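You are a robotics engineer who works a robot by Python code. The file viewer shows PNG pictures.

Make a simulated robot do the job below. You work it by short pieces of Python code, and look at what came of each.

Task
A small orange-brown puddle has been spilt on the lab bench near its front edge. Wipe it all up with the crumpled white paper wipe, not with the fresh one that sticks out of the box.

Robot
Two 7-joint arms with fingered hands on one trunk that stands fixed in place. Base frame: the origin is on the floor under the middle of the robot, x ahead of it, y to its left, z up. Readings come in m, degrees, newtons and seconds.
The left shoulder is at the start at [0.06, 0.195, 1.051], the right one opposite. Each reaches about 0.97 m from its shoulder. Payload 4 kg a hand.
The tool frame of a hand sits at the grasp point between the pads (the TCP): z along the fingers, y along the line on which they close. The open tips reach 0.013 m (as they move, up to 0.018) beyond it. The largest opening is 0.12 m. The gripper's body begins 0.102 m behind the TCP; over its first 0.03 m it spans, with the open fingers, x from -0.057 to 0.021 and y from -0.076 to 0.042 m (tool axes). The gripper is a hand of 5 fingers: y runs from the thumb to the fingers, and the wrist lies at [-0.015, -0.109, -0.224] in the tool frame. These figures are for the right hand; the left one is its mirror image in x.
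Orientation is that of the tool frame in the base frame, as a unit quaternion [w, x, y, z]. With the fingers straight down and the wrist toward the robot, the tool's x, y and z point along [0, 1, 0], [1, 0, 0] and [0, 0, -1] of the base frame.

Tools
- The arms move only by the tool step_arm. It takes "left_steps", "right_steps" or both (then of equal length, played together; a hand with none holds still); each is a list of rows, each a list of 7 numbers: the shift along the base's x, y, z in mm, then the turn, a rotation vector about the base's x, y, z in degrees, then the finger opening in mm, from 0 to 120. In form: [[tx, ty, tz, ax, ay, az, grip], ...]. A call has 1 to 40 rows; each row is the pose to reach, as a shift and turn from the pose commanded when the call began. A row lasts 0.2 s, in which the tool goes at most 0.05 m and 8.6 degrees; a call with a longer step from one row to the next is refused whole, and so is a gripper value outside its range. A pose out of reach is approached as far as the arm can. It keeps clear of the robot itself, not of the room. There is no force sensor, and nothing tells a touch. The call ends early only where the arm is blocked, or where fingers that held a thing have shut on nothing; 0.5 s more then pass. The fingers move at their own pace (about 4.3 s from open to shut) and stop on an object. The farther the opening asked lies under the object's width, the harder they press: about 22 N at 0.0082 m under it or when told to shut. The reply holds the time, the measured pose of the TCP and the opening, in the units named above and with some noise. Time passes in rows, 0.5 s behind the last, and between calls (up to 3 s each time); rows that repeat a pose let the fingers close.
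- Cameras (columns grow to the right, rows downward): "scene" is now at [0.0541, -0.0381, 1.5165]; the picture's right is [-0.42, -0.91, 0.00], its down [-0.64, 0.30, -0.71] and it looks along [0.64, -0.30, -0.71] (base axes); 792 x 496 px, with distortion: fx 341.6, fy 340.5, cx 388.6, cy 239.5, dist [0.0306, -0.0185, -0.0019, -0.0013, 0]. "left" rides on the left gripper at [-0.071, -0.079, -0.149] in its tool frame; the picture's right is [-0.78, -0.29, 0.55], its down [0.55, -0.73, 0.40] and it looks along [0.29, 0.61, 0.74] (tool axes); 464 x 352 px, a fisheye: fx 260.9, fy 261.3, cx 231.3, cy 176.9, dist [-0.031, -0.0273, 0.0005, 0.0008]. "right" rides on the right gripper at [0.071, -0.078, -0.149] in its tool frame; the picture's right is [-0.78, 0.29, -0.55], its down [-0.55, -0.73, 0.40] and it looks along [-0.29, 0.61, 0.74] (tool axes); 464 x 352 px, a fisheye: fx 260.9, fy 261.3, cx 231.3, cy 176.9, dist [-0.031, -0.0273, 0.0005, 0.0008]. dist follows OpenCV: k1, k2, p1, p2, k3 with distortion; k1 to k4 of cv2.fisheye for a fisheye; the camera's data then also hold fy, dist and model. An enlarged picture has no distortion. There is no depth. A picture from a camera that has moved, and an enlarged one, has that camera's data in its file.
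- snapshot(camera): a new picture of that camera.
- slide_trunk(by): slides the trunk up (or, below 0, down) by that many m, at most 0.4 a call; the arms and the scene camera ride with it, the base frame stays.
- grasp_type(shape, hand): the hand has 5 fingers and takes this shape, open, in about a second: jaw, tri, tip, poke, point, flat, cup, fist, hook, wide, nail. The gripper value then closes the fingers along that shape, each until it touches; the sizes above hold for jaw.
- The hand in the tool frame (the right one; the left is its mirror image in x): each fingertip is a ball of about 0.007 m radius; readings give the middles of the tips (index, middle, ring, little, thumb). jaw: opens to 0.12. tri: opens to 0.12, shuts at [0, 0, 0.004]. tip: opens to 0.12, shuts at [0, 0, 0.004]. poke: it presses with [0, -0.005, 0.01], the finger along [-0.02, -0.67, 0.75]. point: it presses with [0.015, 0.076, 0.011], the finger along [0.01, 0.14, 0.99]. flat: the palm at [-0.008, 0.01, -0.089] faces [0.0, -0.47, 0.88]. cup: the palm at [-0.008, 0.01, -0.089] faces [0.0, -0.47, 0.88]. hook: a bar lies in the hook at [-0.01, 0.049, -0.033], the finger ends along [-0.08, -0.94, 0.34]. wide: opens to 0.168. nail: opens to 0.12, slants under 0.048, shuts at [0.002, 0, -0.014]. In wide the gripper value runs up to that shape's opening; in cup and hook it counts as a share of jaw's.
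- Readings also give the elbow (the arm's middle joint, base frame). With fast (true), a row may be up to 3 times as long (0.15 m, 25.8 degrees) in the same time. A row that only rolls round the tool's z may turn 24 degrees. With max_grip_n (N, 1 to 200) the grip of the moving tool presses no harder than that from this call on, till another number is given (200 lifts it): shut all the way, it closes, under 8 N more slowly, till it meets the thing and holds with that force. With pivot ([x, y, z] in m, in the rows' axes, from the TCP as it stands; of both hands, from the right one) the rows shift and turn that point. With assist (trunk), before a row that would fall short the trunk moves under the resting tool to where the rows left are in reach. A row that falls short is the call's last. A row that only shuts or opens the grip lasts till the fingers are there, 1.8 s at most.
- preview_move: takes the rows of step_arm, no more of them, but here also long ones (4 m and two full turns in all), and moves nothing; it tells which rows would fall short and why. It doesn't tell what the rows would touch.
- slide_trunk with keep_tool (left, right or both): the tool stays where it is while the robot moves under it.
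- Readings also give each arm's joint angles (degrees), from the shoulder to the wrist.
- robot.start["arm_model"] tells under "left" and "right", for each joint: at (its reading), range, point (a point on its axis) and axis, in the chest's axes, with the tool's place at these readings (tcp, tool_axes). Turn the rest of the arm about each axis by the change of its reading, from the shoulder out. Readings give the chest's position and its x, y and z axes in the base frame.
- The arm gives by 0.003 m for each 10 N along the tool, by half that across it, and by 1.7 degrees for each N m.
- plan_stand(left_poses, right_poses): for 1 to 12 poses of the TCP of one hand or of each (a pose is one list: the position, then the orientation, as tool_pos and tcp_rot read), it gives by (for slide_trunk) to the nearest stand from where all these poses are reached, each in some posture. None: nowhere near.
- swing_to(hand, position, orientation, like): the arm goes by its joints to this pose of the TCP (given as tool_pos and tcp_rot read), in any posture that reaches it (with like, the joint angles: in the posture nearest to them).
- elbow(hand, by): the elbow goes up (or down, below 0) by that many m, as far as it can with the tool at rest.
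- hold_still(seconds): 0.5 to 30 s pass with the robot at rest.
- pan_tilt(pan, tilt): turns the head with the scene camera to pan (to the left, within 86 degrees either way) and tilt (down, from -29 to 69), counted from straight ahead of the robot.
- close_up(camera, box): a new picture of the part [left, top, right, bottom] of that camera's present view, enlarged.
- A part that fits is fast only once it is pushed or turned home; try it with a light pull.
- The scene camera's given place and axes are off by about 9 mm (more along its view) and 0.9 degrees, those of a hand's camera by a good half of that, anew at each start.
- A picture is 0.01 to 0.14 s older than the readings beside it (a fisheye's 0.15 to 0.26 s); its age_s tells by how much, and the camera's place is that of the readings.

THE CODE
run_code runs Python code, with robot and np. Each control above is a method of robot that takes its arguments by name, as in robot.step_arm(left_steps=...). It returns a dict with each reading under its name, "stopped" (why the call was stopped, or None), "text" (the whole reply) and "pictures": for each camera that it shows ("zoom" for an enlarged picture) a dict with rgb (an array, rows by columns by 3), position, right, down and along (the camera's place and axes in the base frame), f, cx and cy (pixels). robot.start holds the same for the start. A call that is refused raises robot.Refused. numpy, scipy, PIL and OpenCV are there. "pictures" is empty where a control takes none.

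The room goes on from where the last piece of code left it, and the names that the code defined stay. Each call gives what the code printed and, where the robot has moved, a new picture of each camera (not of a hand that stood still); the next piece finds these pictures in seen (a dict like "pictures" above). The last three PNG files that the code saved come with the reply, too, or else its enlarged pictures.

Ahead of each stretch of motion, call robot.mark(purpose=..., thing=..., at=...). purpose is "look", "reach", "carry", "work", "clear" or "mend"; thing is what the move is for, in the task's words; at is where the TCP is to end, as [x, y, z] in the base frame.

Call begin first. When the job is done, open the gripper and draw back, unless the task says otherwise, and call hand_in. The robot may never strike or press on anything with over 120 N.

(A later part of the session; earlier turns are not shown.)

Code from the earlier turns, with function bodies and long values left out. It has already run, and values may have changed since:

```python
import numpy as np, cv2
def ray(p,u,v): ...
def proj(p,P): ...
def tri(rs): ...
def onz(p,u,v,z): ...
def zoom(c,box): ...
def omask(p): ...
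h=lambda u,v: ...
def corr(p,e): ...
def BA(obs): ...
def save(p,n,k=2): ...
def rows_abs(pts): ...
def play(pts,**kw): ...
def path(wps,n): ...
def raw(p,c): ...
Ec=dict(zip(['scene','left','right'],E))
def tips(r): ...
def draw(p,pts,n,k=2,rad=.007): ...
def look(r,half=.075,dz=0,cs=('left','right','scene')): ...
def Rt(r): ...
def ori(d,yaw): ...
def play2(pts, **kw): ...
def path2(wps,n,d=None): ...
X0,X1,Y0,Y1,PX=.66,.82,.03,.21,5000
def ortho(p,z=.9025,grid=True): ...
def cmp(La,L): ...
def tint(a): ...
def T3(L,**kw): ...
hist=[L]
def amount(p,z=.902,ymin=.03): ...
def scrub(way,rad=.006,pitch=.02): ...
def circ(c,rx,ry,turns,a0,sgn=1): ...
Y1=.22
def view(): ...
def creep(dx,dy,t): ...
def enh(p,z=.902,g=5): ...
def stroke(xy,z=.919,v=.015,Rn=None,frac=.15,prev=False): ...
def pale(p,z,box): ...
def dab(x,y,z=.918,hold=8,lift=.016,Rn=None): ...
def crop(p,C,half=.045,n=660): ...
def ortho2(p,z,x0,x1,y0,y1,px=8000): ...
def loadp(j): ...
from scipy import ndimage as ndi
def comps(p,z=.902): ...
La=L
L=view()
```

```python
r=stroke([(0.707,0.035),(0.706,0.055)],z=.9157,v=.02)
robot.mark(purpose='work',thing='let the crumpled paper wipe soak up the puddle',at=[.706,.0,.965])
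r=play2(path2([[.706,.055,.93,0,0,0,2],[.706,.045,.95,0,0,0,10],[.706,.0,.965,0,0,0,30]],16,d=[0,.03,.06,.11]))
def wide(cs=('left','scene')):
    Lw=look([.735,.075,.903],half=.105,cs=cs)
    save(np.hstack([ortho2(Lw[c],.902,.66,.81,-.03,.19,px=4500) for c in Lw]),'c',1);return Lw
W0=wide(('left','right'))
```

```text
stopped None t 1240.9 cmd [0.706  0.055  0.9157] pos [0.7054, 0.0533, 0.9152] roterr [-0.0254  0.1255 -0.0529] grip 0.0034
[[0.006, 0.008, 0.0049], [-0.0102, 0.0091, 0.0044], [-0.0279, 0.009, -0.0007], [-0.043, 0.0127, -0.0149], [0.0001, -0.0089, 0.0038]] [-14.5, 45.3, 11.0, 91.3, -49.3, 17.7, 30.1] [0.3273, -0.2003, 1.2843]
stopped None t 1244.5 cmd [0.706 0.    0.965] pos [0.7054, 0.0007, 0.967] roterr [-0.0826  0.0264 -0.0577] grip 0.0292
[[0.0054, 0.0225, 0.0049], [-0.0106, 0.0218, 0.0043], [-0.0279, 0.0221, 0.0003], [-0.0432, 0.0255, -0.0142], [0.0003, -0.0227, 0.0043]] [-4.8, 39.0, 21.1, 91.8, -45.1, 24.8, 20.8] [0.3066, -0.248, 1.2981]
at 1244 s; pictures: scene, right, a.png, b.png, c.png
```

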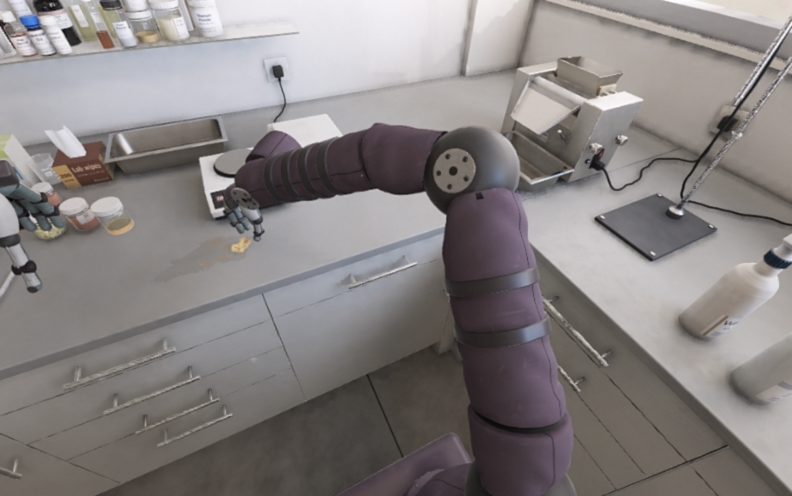

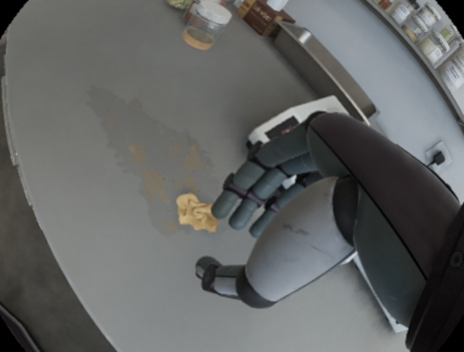

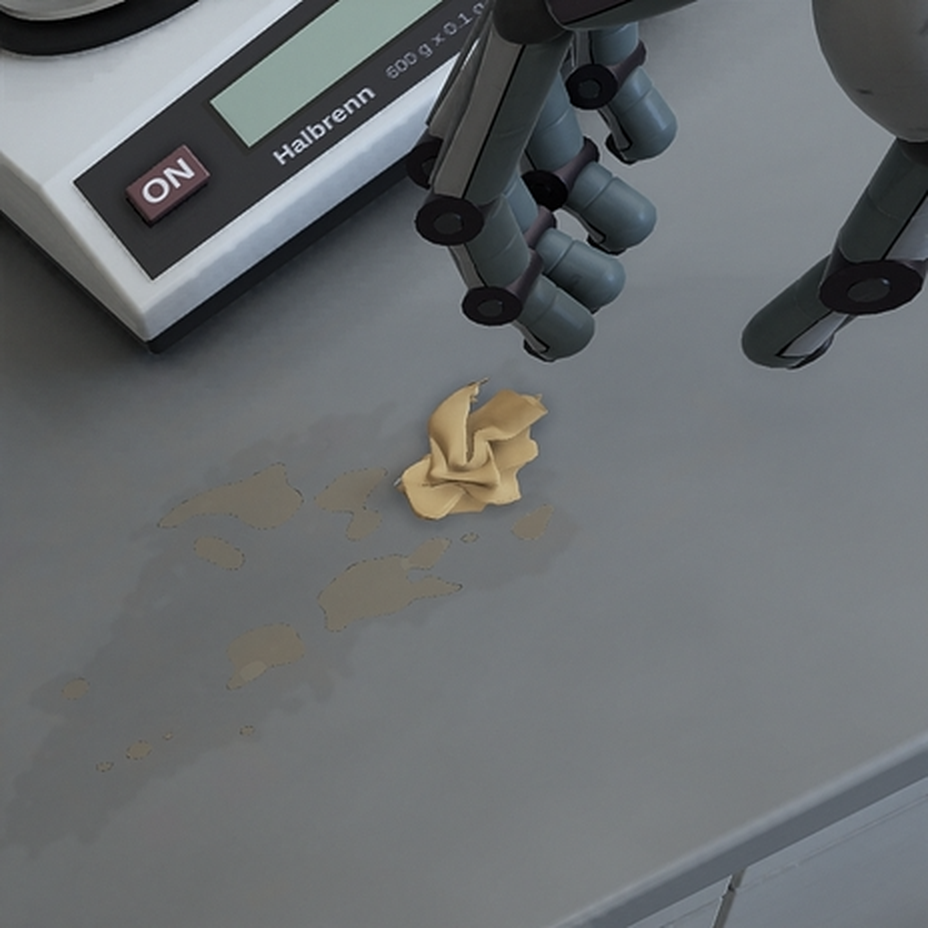

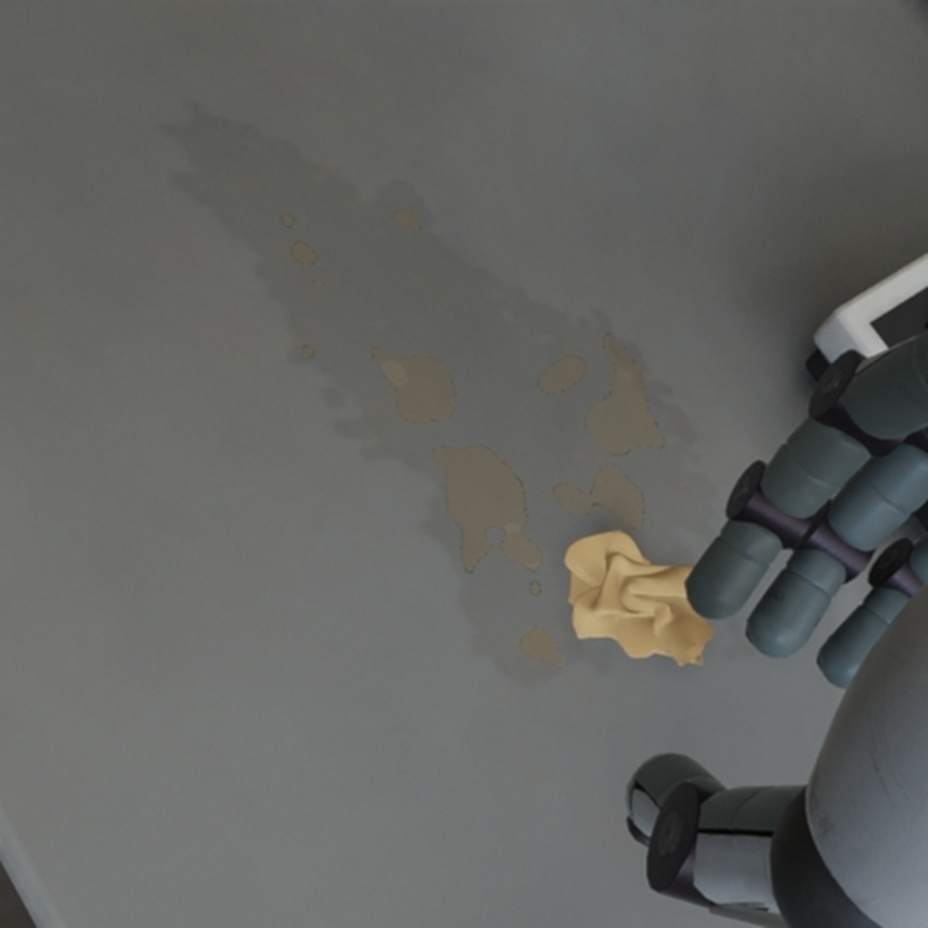

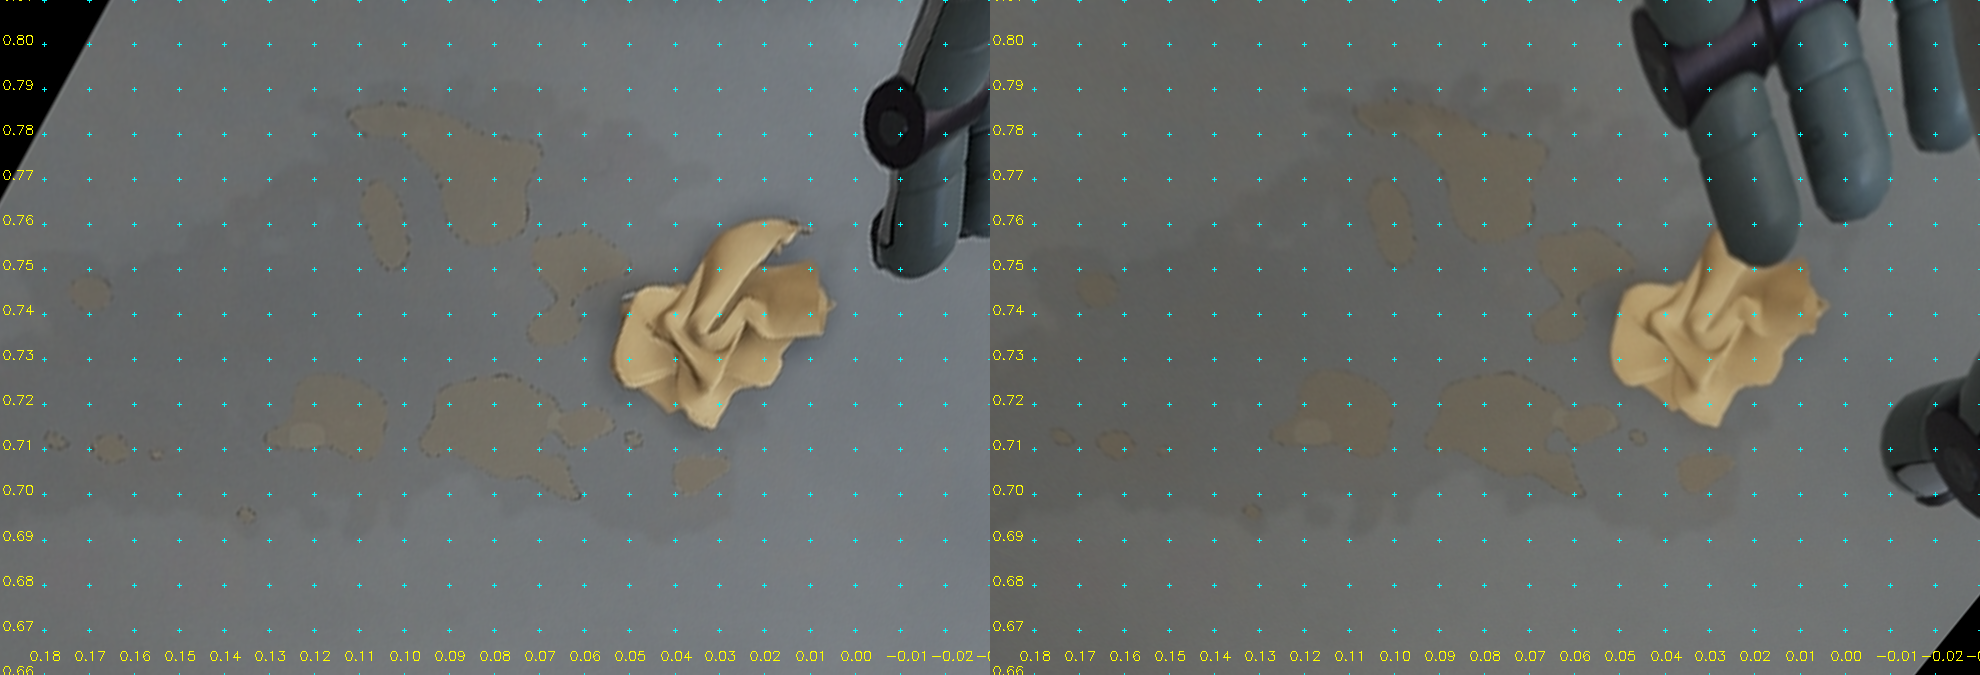

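```python
robot.hold_still(seconds=30)
Lf=look([.738,.032,.905],half=.04)
```

```text
at 1274 s; pictures: scene, a.png, b.png, c.png
```

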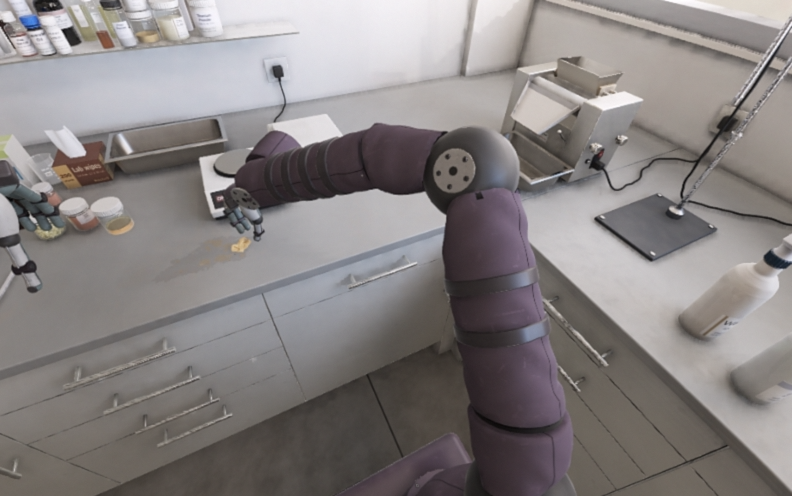

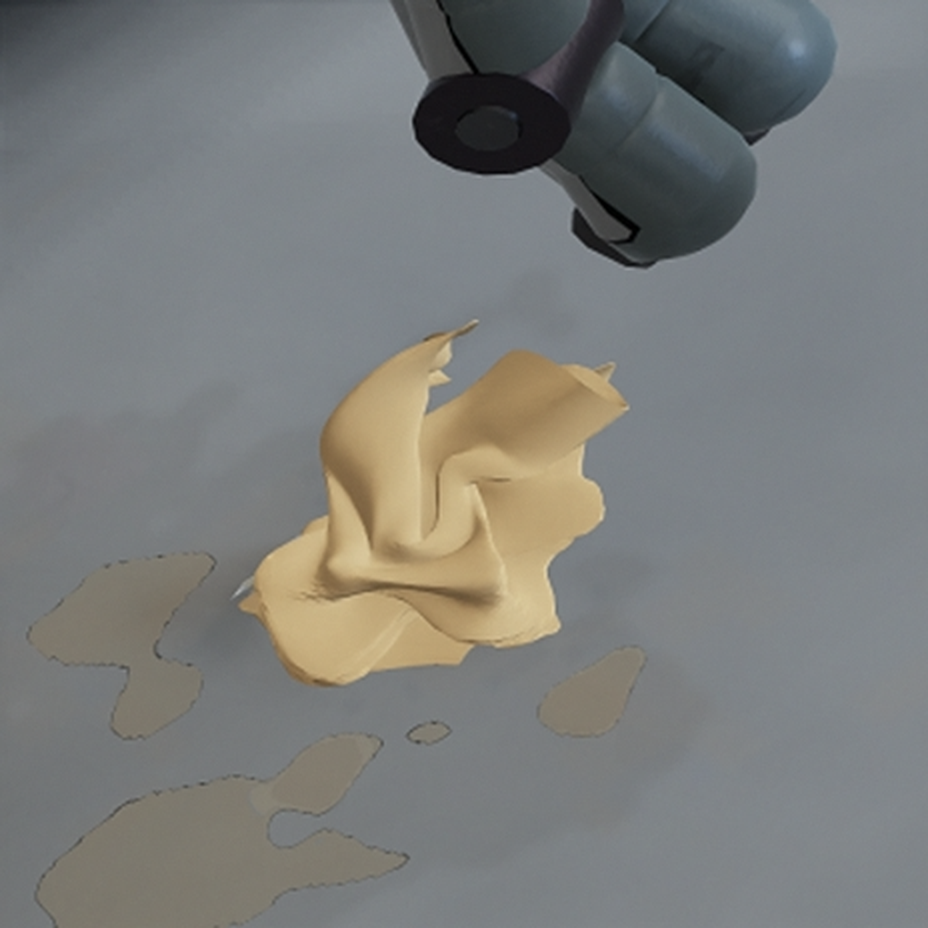

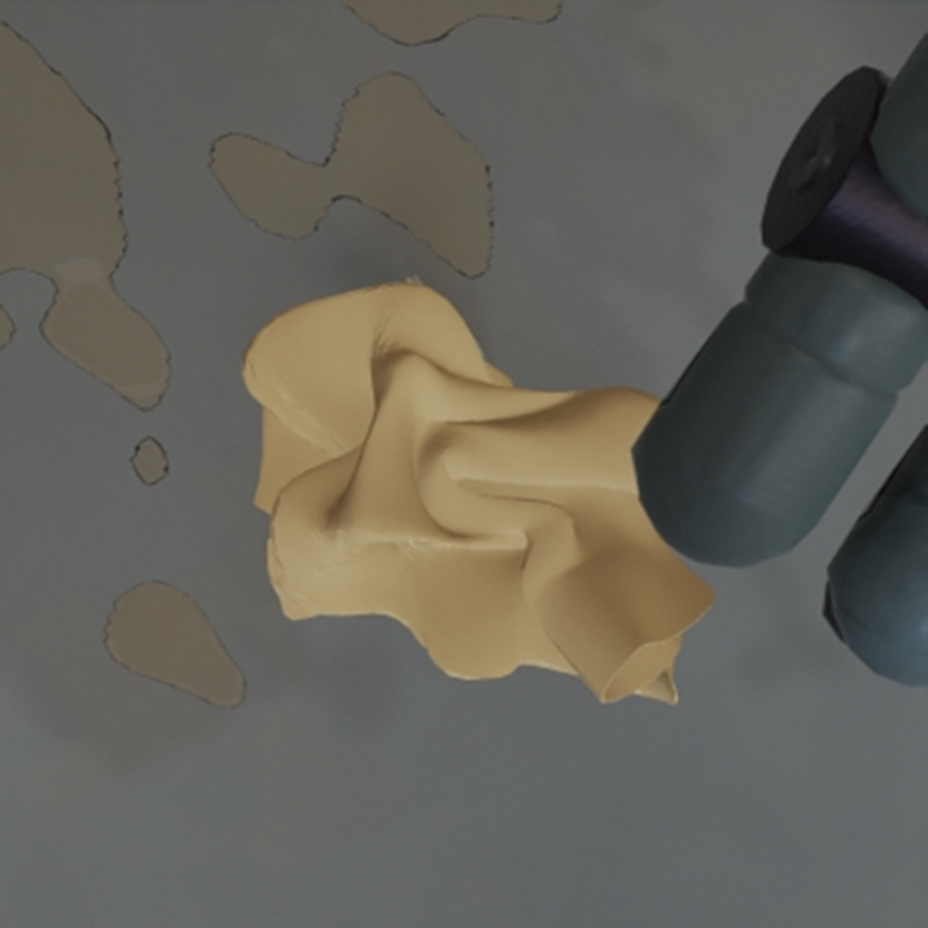

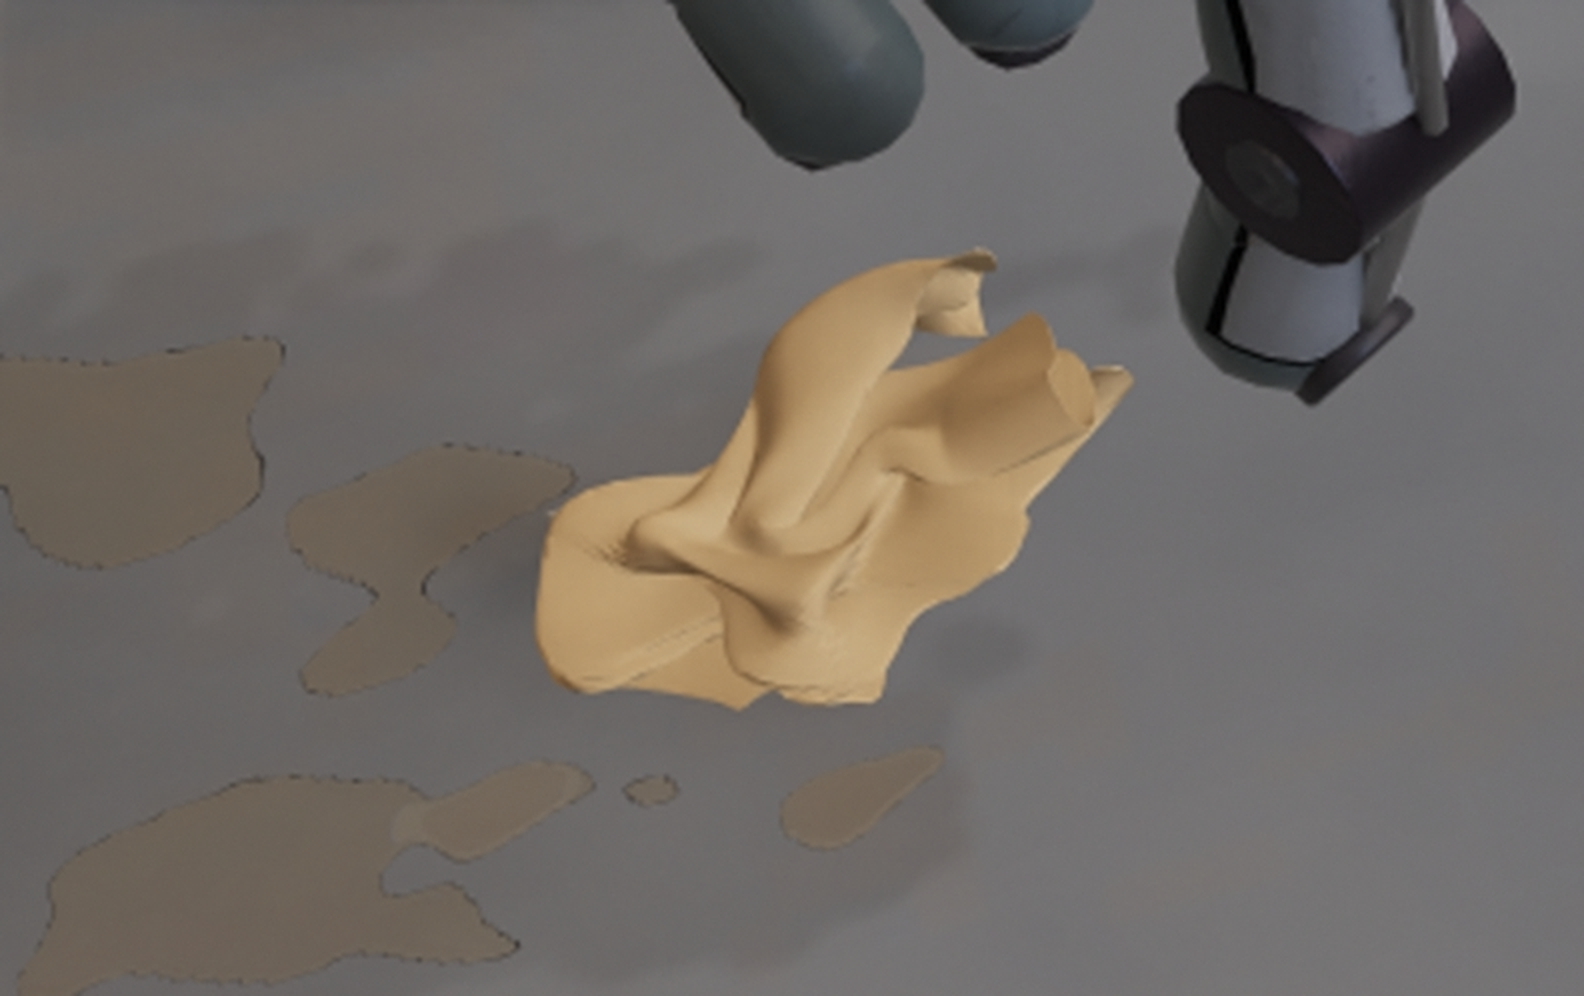

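```python
F={'bump':((400,545),(440,455),(760,530)),'ridge':((475,486),(527,537),(900,473)),'tail':((628,405),(605,698),(1090,428)),'lobe':((310,682),(245,365),(580,690)),'flap':((460,663),(256,503),(738,708)),'knob':((557,628),(290,617),(880,698)),'foot':((610,364),(677,701),(1130,375)),'bump2':((340,568),(400,358),(645,535))}
for k,v in F.items():
    rs=[]
    for p,q in [(Lf[c],np.array(q)/2) for c,q in zip(('left','right','scene'),v) if q]:
        d=np.array(p['along'])+(q[0]-p['cx'])/p['f']*np.array(p['right'])+(q[1]-p['cy'])/p['f']*np.array(p['down']);rs.append((np.array(p['position']),d/np.linalg.norm(d)))
    X,e=tri(rs);print(k,X,np.round(np.array(e)*1000,1))
```

```text
bump [0.7351 0.0354 0.9048] [0.7 1.6 1.3]
ridge [0.7372 0.0246 0.9045] [1.1 1.  1.1]
tail [0.7324 0.0092 0.9081] [0.8 1.2 1. ]
lobe [0.7276 0.052  0.9   ] [0.9 2.  1.4]
flap [0.7184 0.0403 0.9022] [0.9 1.4 1.2]
knob [0.7157 0.0303 0.9014] [0.9 1.2 1.1]
foot [0.7402 0.0053 0.9054] [0.8 1.4 1. ]
bump2 [0.7344 0.0436 0.9089] [0.4 1.  0.8]
at 1274 s; pictures: none, as the robot has not moved
```

```python
robot.mark(purpose='mend',thing='crumpled white paper wipe',at=[.736,.034,.9148])
r=play2(path2([[.730,.028,.945,0,0,0,30],[.736,.034,.928,0,0,0,28],[.736,.034,.9148,0,0,0,26]],12)+[[.736,.034,.9148,0,0,0,2]],max_grip_n=3)
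Lf=look([.738,.032,.908],half=.05,cs=('left','right'))
```

```text
stopped None t 1278.8 cmd [0.736  0.034  0.9148] pos [0.7344, 0.0344, 0.916] roterr [-0.0254  0.1255 -0.0529] grip 0.0
[[0.0068, 0.0021, 0.0057], [-0.0109, 0.0014, 0.0047], [-0.0261, 0.0001, -0.0003], [-0.0425, 0.0032, -0.0158], [-0.0009, -0.006, 0.004]] [-8.7, 48.4, 17.0, 84.7, -48.0, 22.1, 23.3] [0.3436, -0.2173, 1.2636]
at 1279 s; pictures: scene, right, a.png, b.png
```

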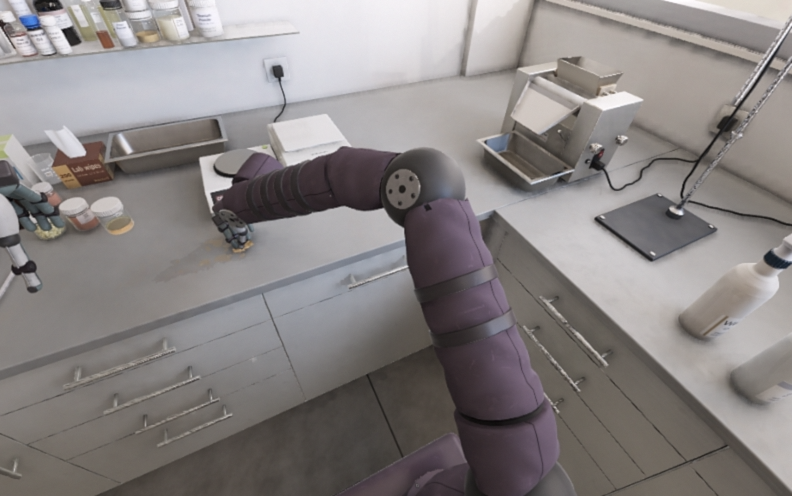

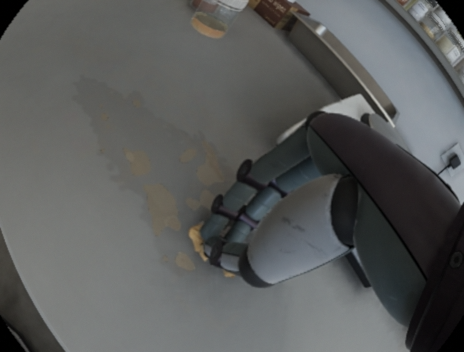

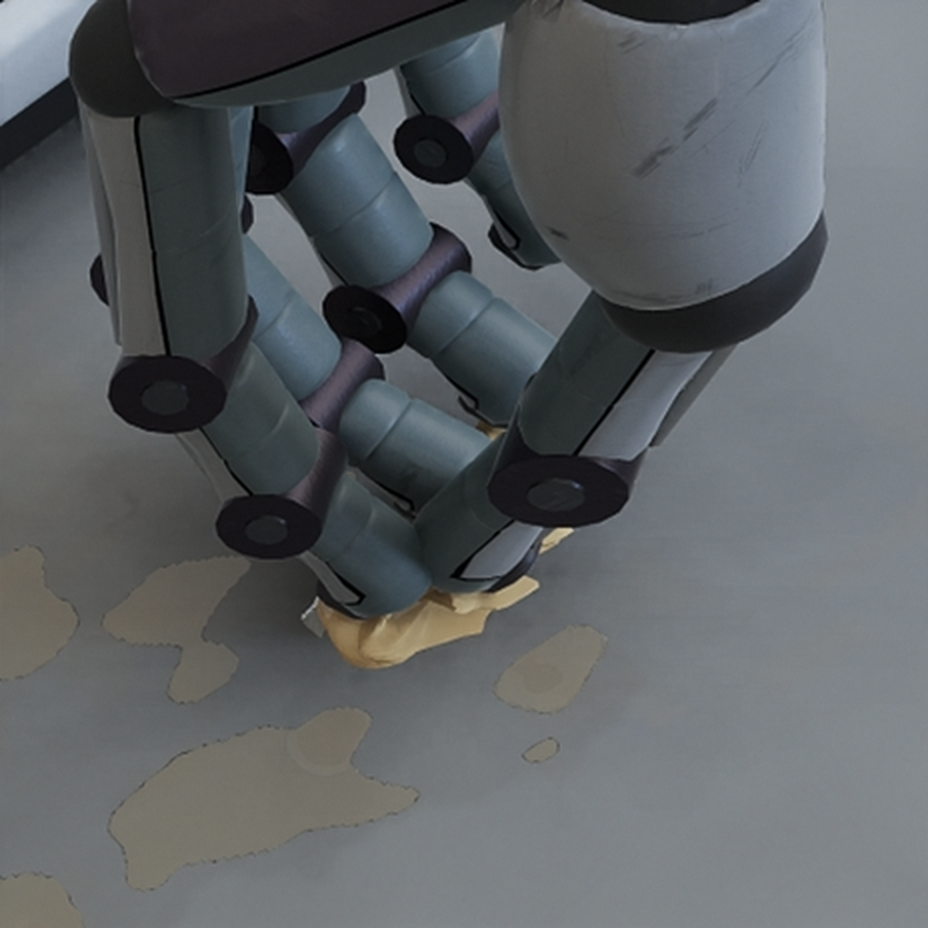

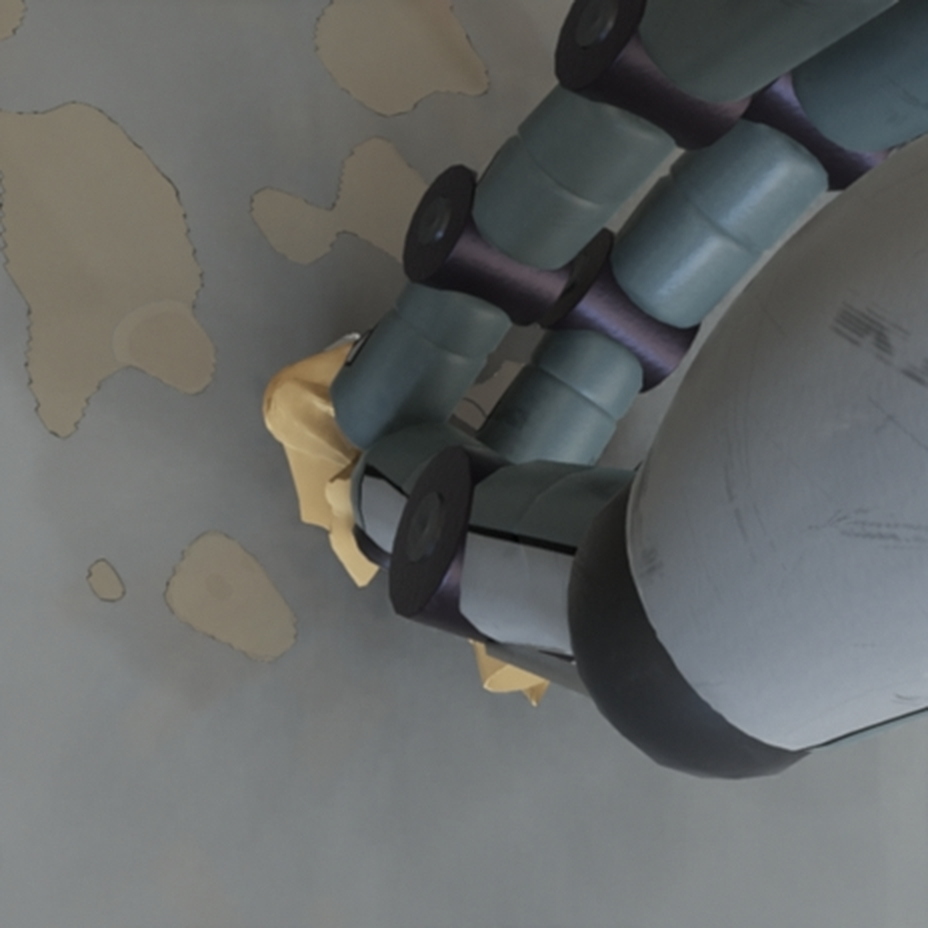

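```python
robot.mark(purpose='work',thing='blot the puddle with the crumpled paper wipe',at=[.730,.045,.94])
r=play2(path2([[.736,.035,.926,0,0,0,2],[.730,.045,.94,0,0,0,2]],7))
Lf=look([.735,.045,.915],half=.06)
```

```text
stopped None t 1280.5 cmd [0.73  0.045 0.94 ] pos [0.7282, 0.0443, 0.9412] roterr [ 0.0737  0.0683 -0.0555] grip 0.0
[[0.0067, 0.0019, 0.0058], [-0.0109, 0.0014, 0.0047], [-0.0261, 0.0001, -0.0003], [-0.0425, 0.0032, -0.0158], [-0.0009, -0.006, 0.004]] [-10.0, 46.5, 17.9, 84.6, -47.0, 24.5, 23.8] [0.3347, -0.2154, 1.2743]
at 1281 s; pictures: scene, right, a.png, b.png, c.png
```

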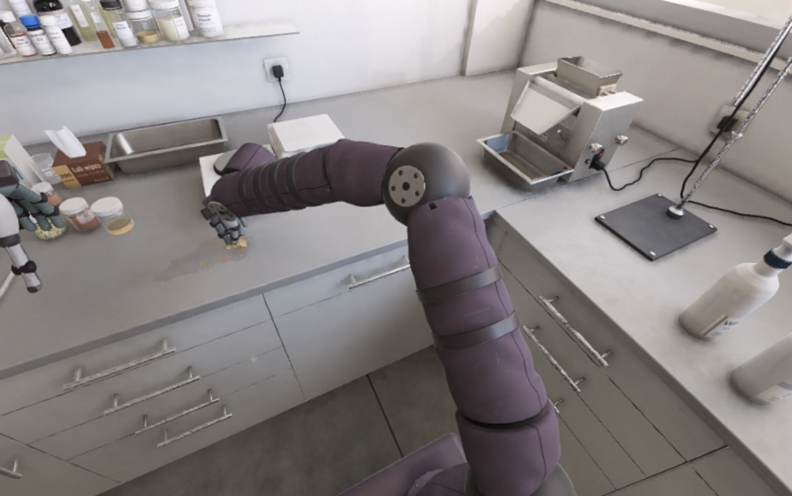

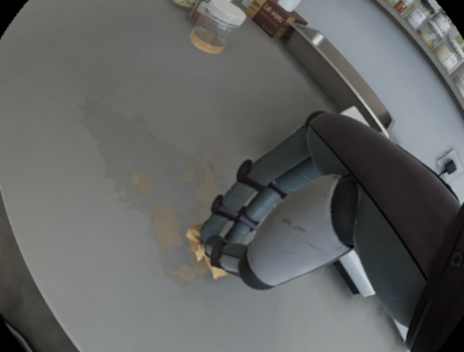

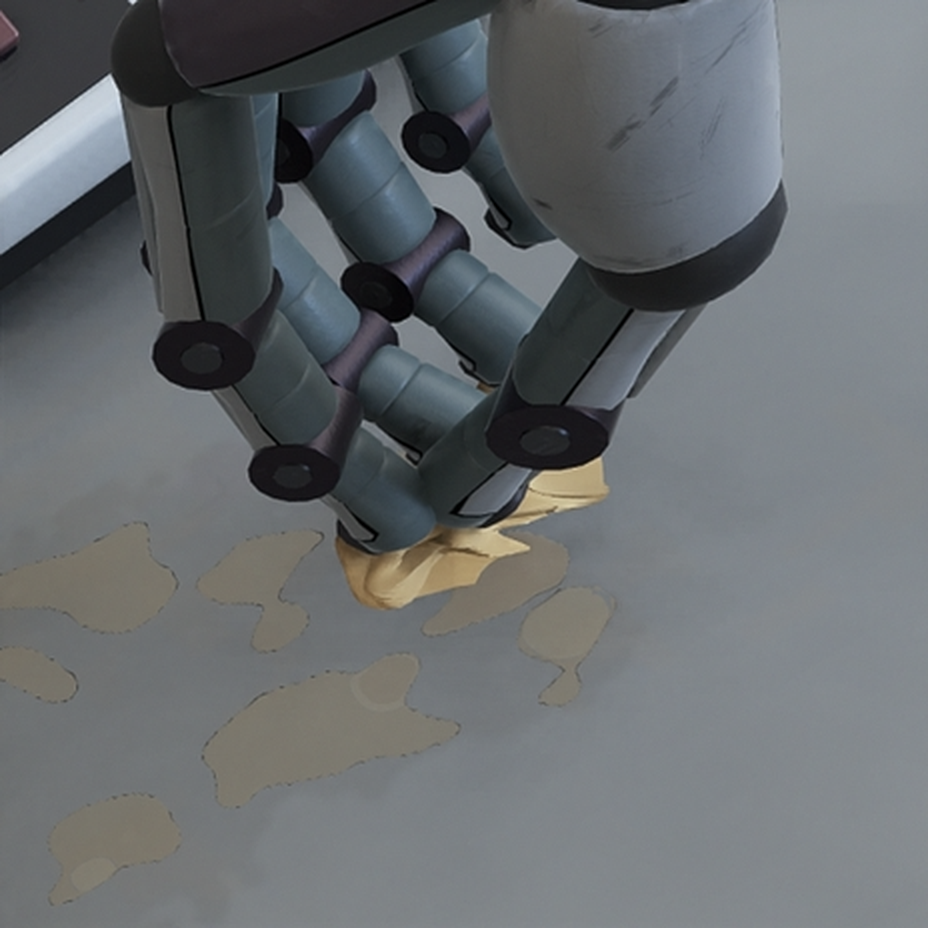

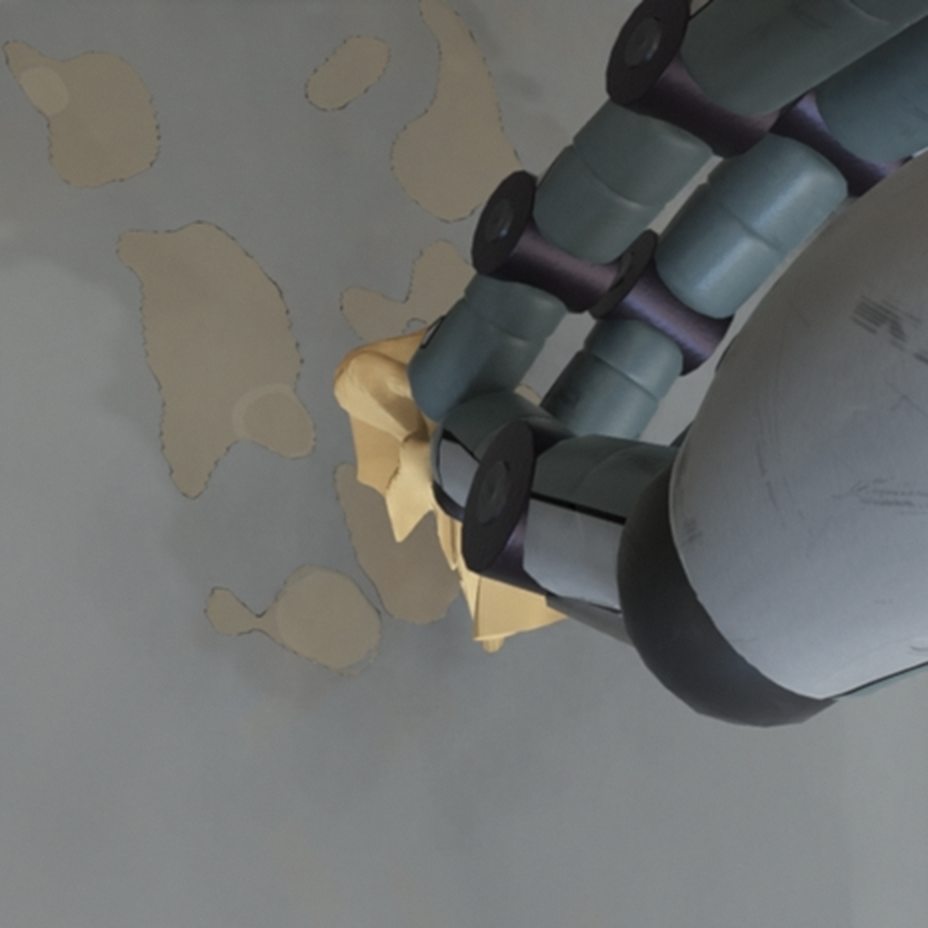

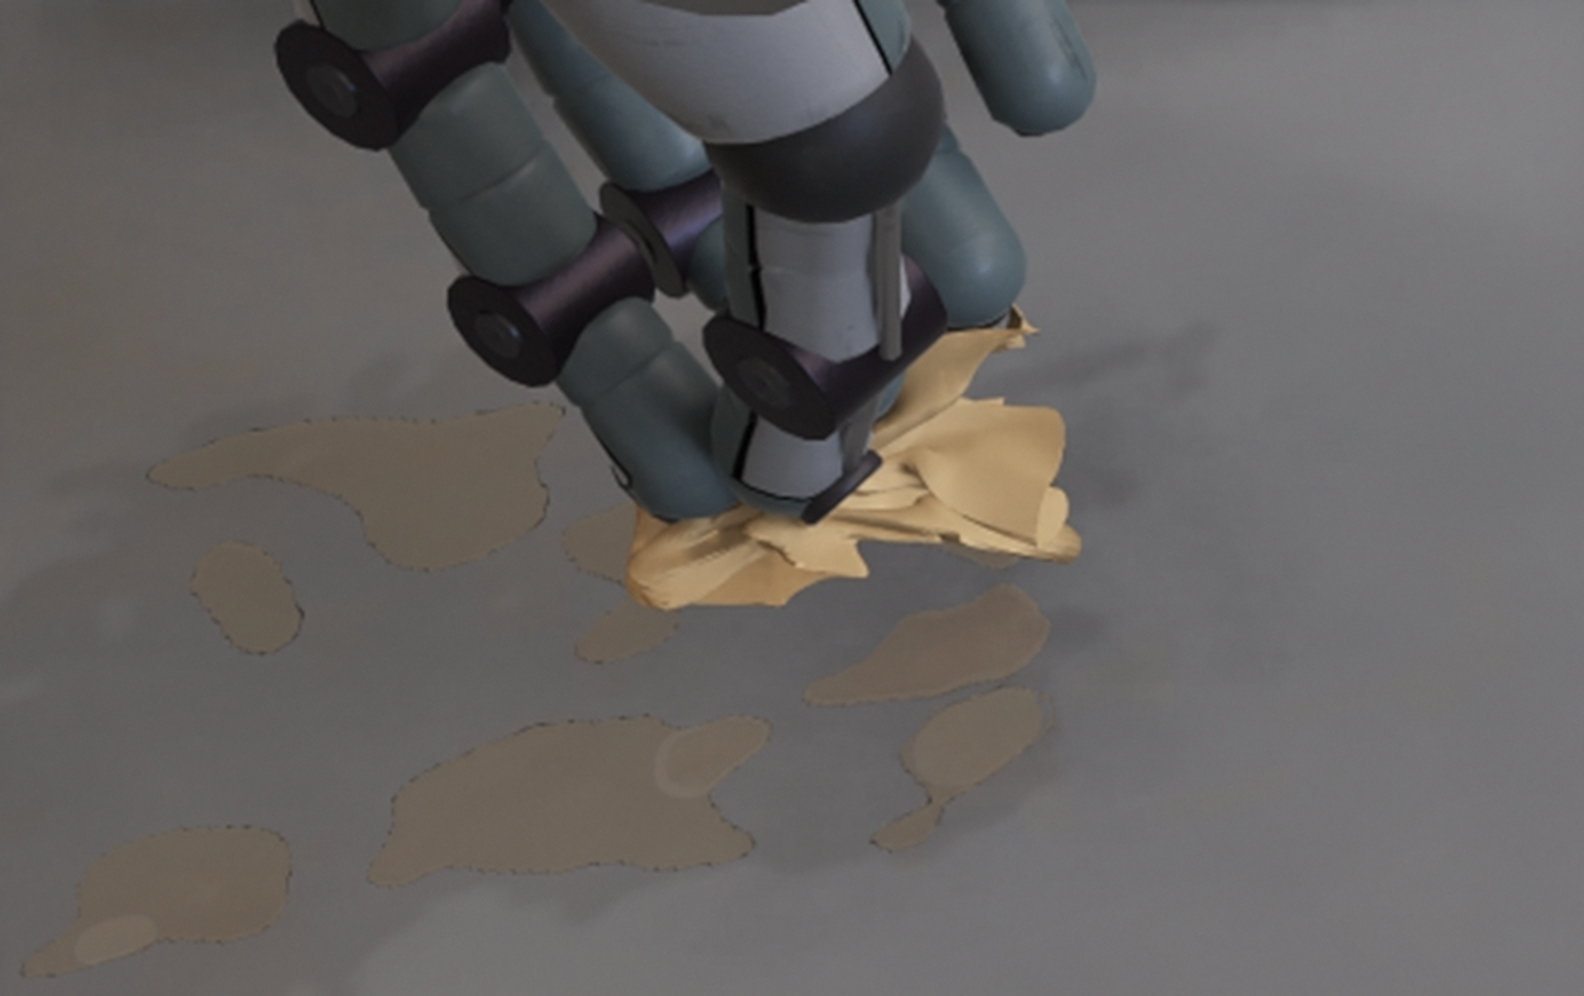

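```python
robot.mark(purpose='work',thing='blot the puddle with the crumpled paper wipe',at=[.719,.116,.916])
r=play2(path2([[.721,.10,.938,0,0,0,2],[.719,.116,.926,0,0,0,2],[.719,.116,.916,0,0,0,2]],12))
Wa=wide(('left','right'));A=np.hstack([ortho2(Wa[c],.902,.66,.81,-.03,.19,px=4500) for c in Wa])
robot.hold_still(seconds=15)
robot.mark(purpose='work',thing='blot the puddle with the crumpled paper wipe',at=[.735,.055,.945])
r=play2(path2([[.719,.116,.926,0,0,0,2],[.722,.10,.94,0,0,0,2],[.735,.055,.945,0,0,0,2]],12))
Wb=wide(('left','right'));save(np.vstack([A,np.hstack([ortho2(Wb[c],.902,.66,.81,-.03,.19,px=4500) for c in Wb])]),'c',1)
```

```text
stopped None t 1283.3 cmd [0.719 0.116 0.916] pos [0.7169, 0.1167, 0.9185] roterr [-0.0254  0.1255 -0.0529] grip 0.0
[[0.0067, 0.0019, 0.0058], [-0.0109, 0.0014, 0.0047], [-0.0261, 0.0001, -0.0003], [-0.0425, 0.0032, -0.0158], [-0.0013, -0.0045, 0.005]] [-19.1, 51.9, 12.0, 82.7, -51.8, 21.7, 34.6] [0.3414, -0.1584, 1.2664]
stopped None t 1300.9 cmd [0.735 0.055 0.945] pos [0.7339, 0.0551, 0.9449] roterr [ 0.1751  0.0184 -0.2144] grip 0.0
[[0.0067, 0.0019, 0.0058], [-0.0109, 0.0014, 0.0047], [-0.0261, 0.0001, -0.0003], [-0.0425, 0.0032, -0.0158], [-0.0013, -0.0045, 0.005]] [-10.5, 48.2, 18.9, 81.7, -47.4, 26.3, 23.9] [0.3389, -0.2033, 1.2682]
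at 1301 s; pictures: scene, right, a.png, b.png, c.png
```

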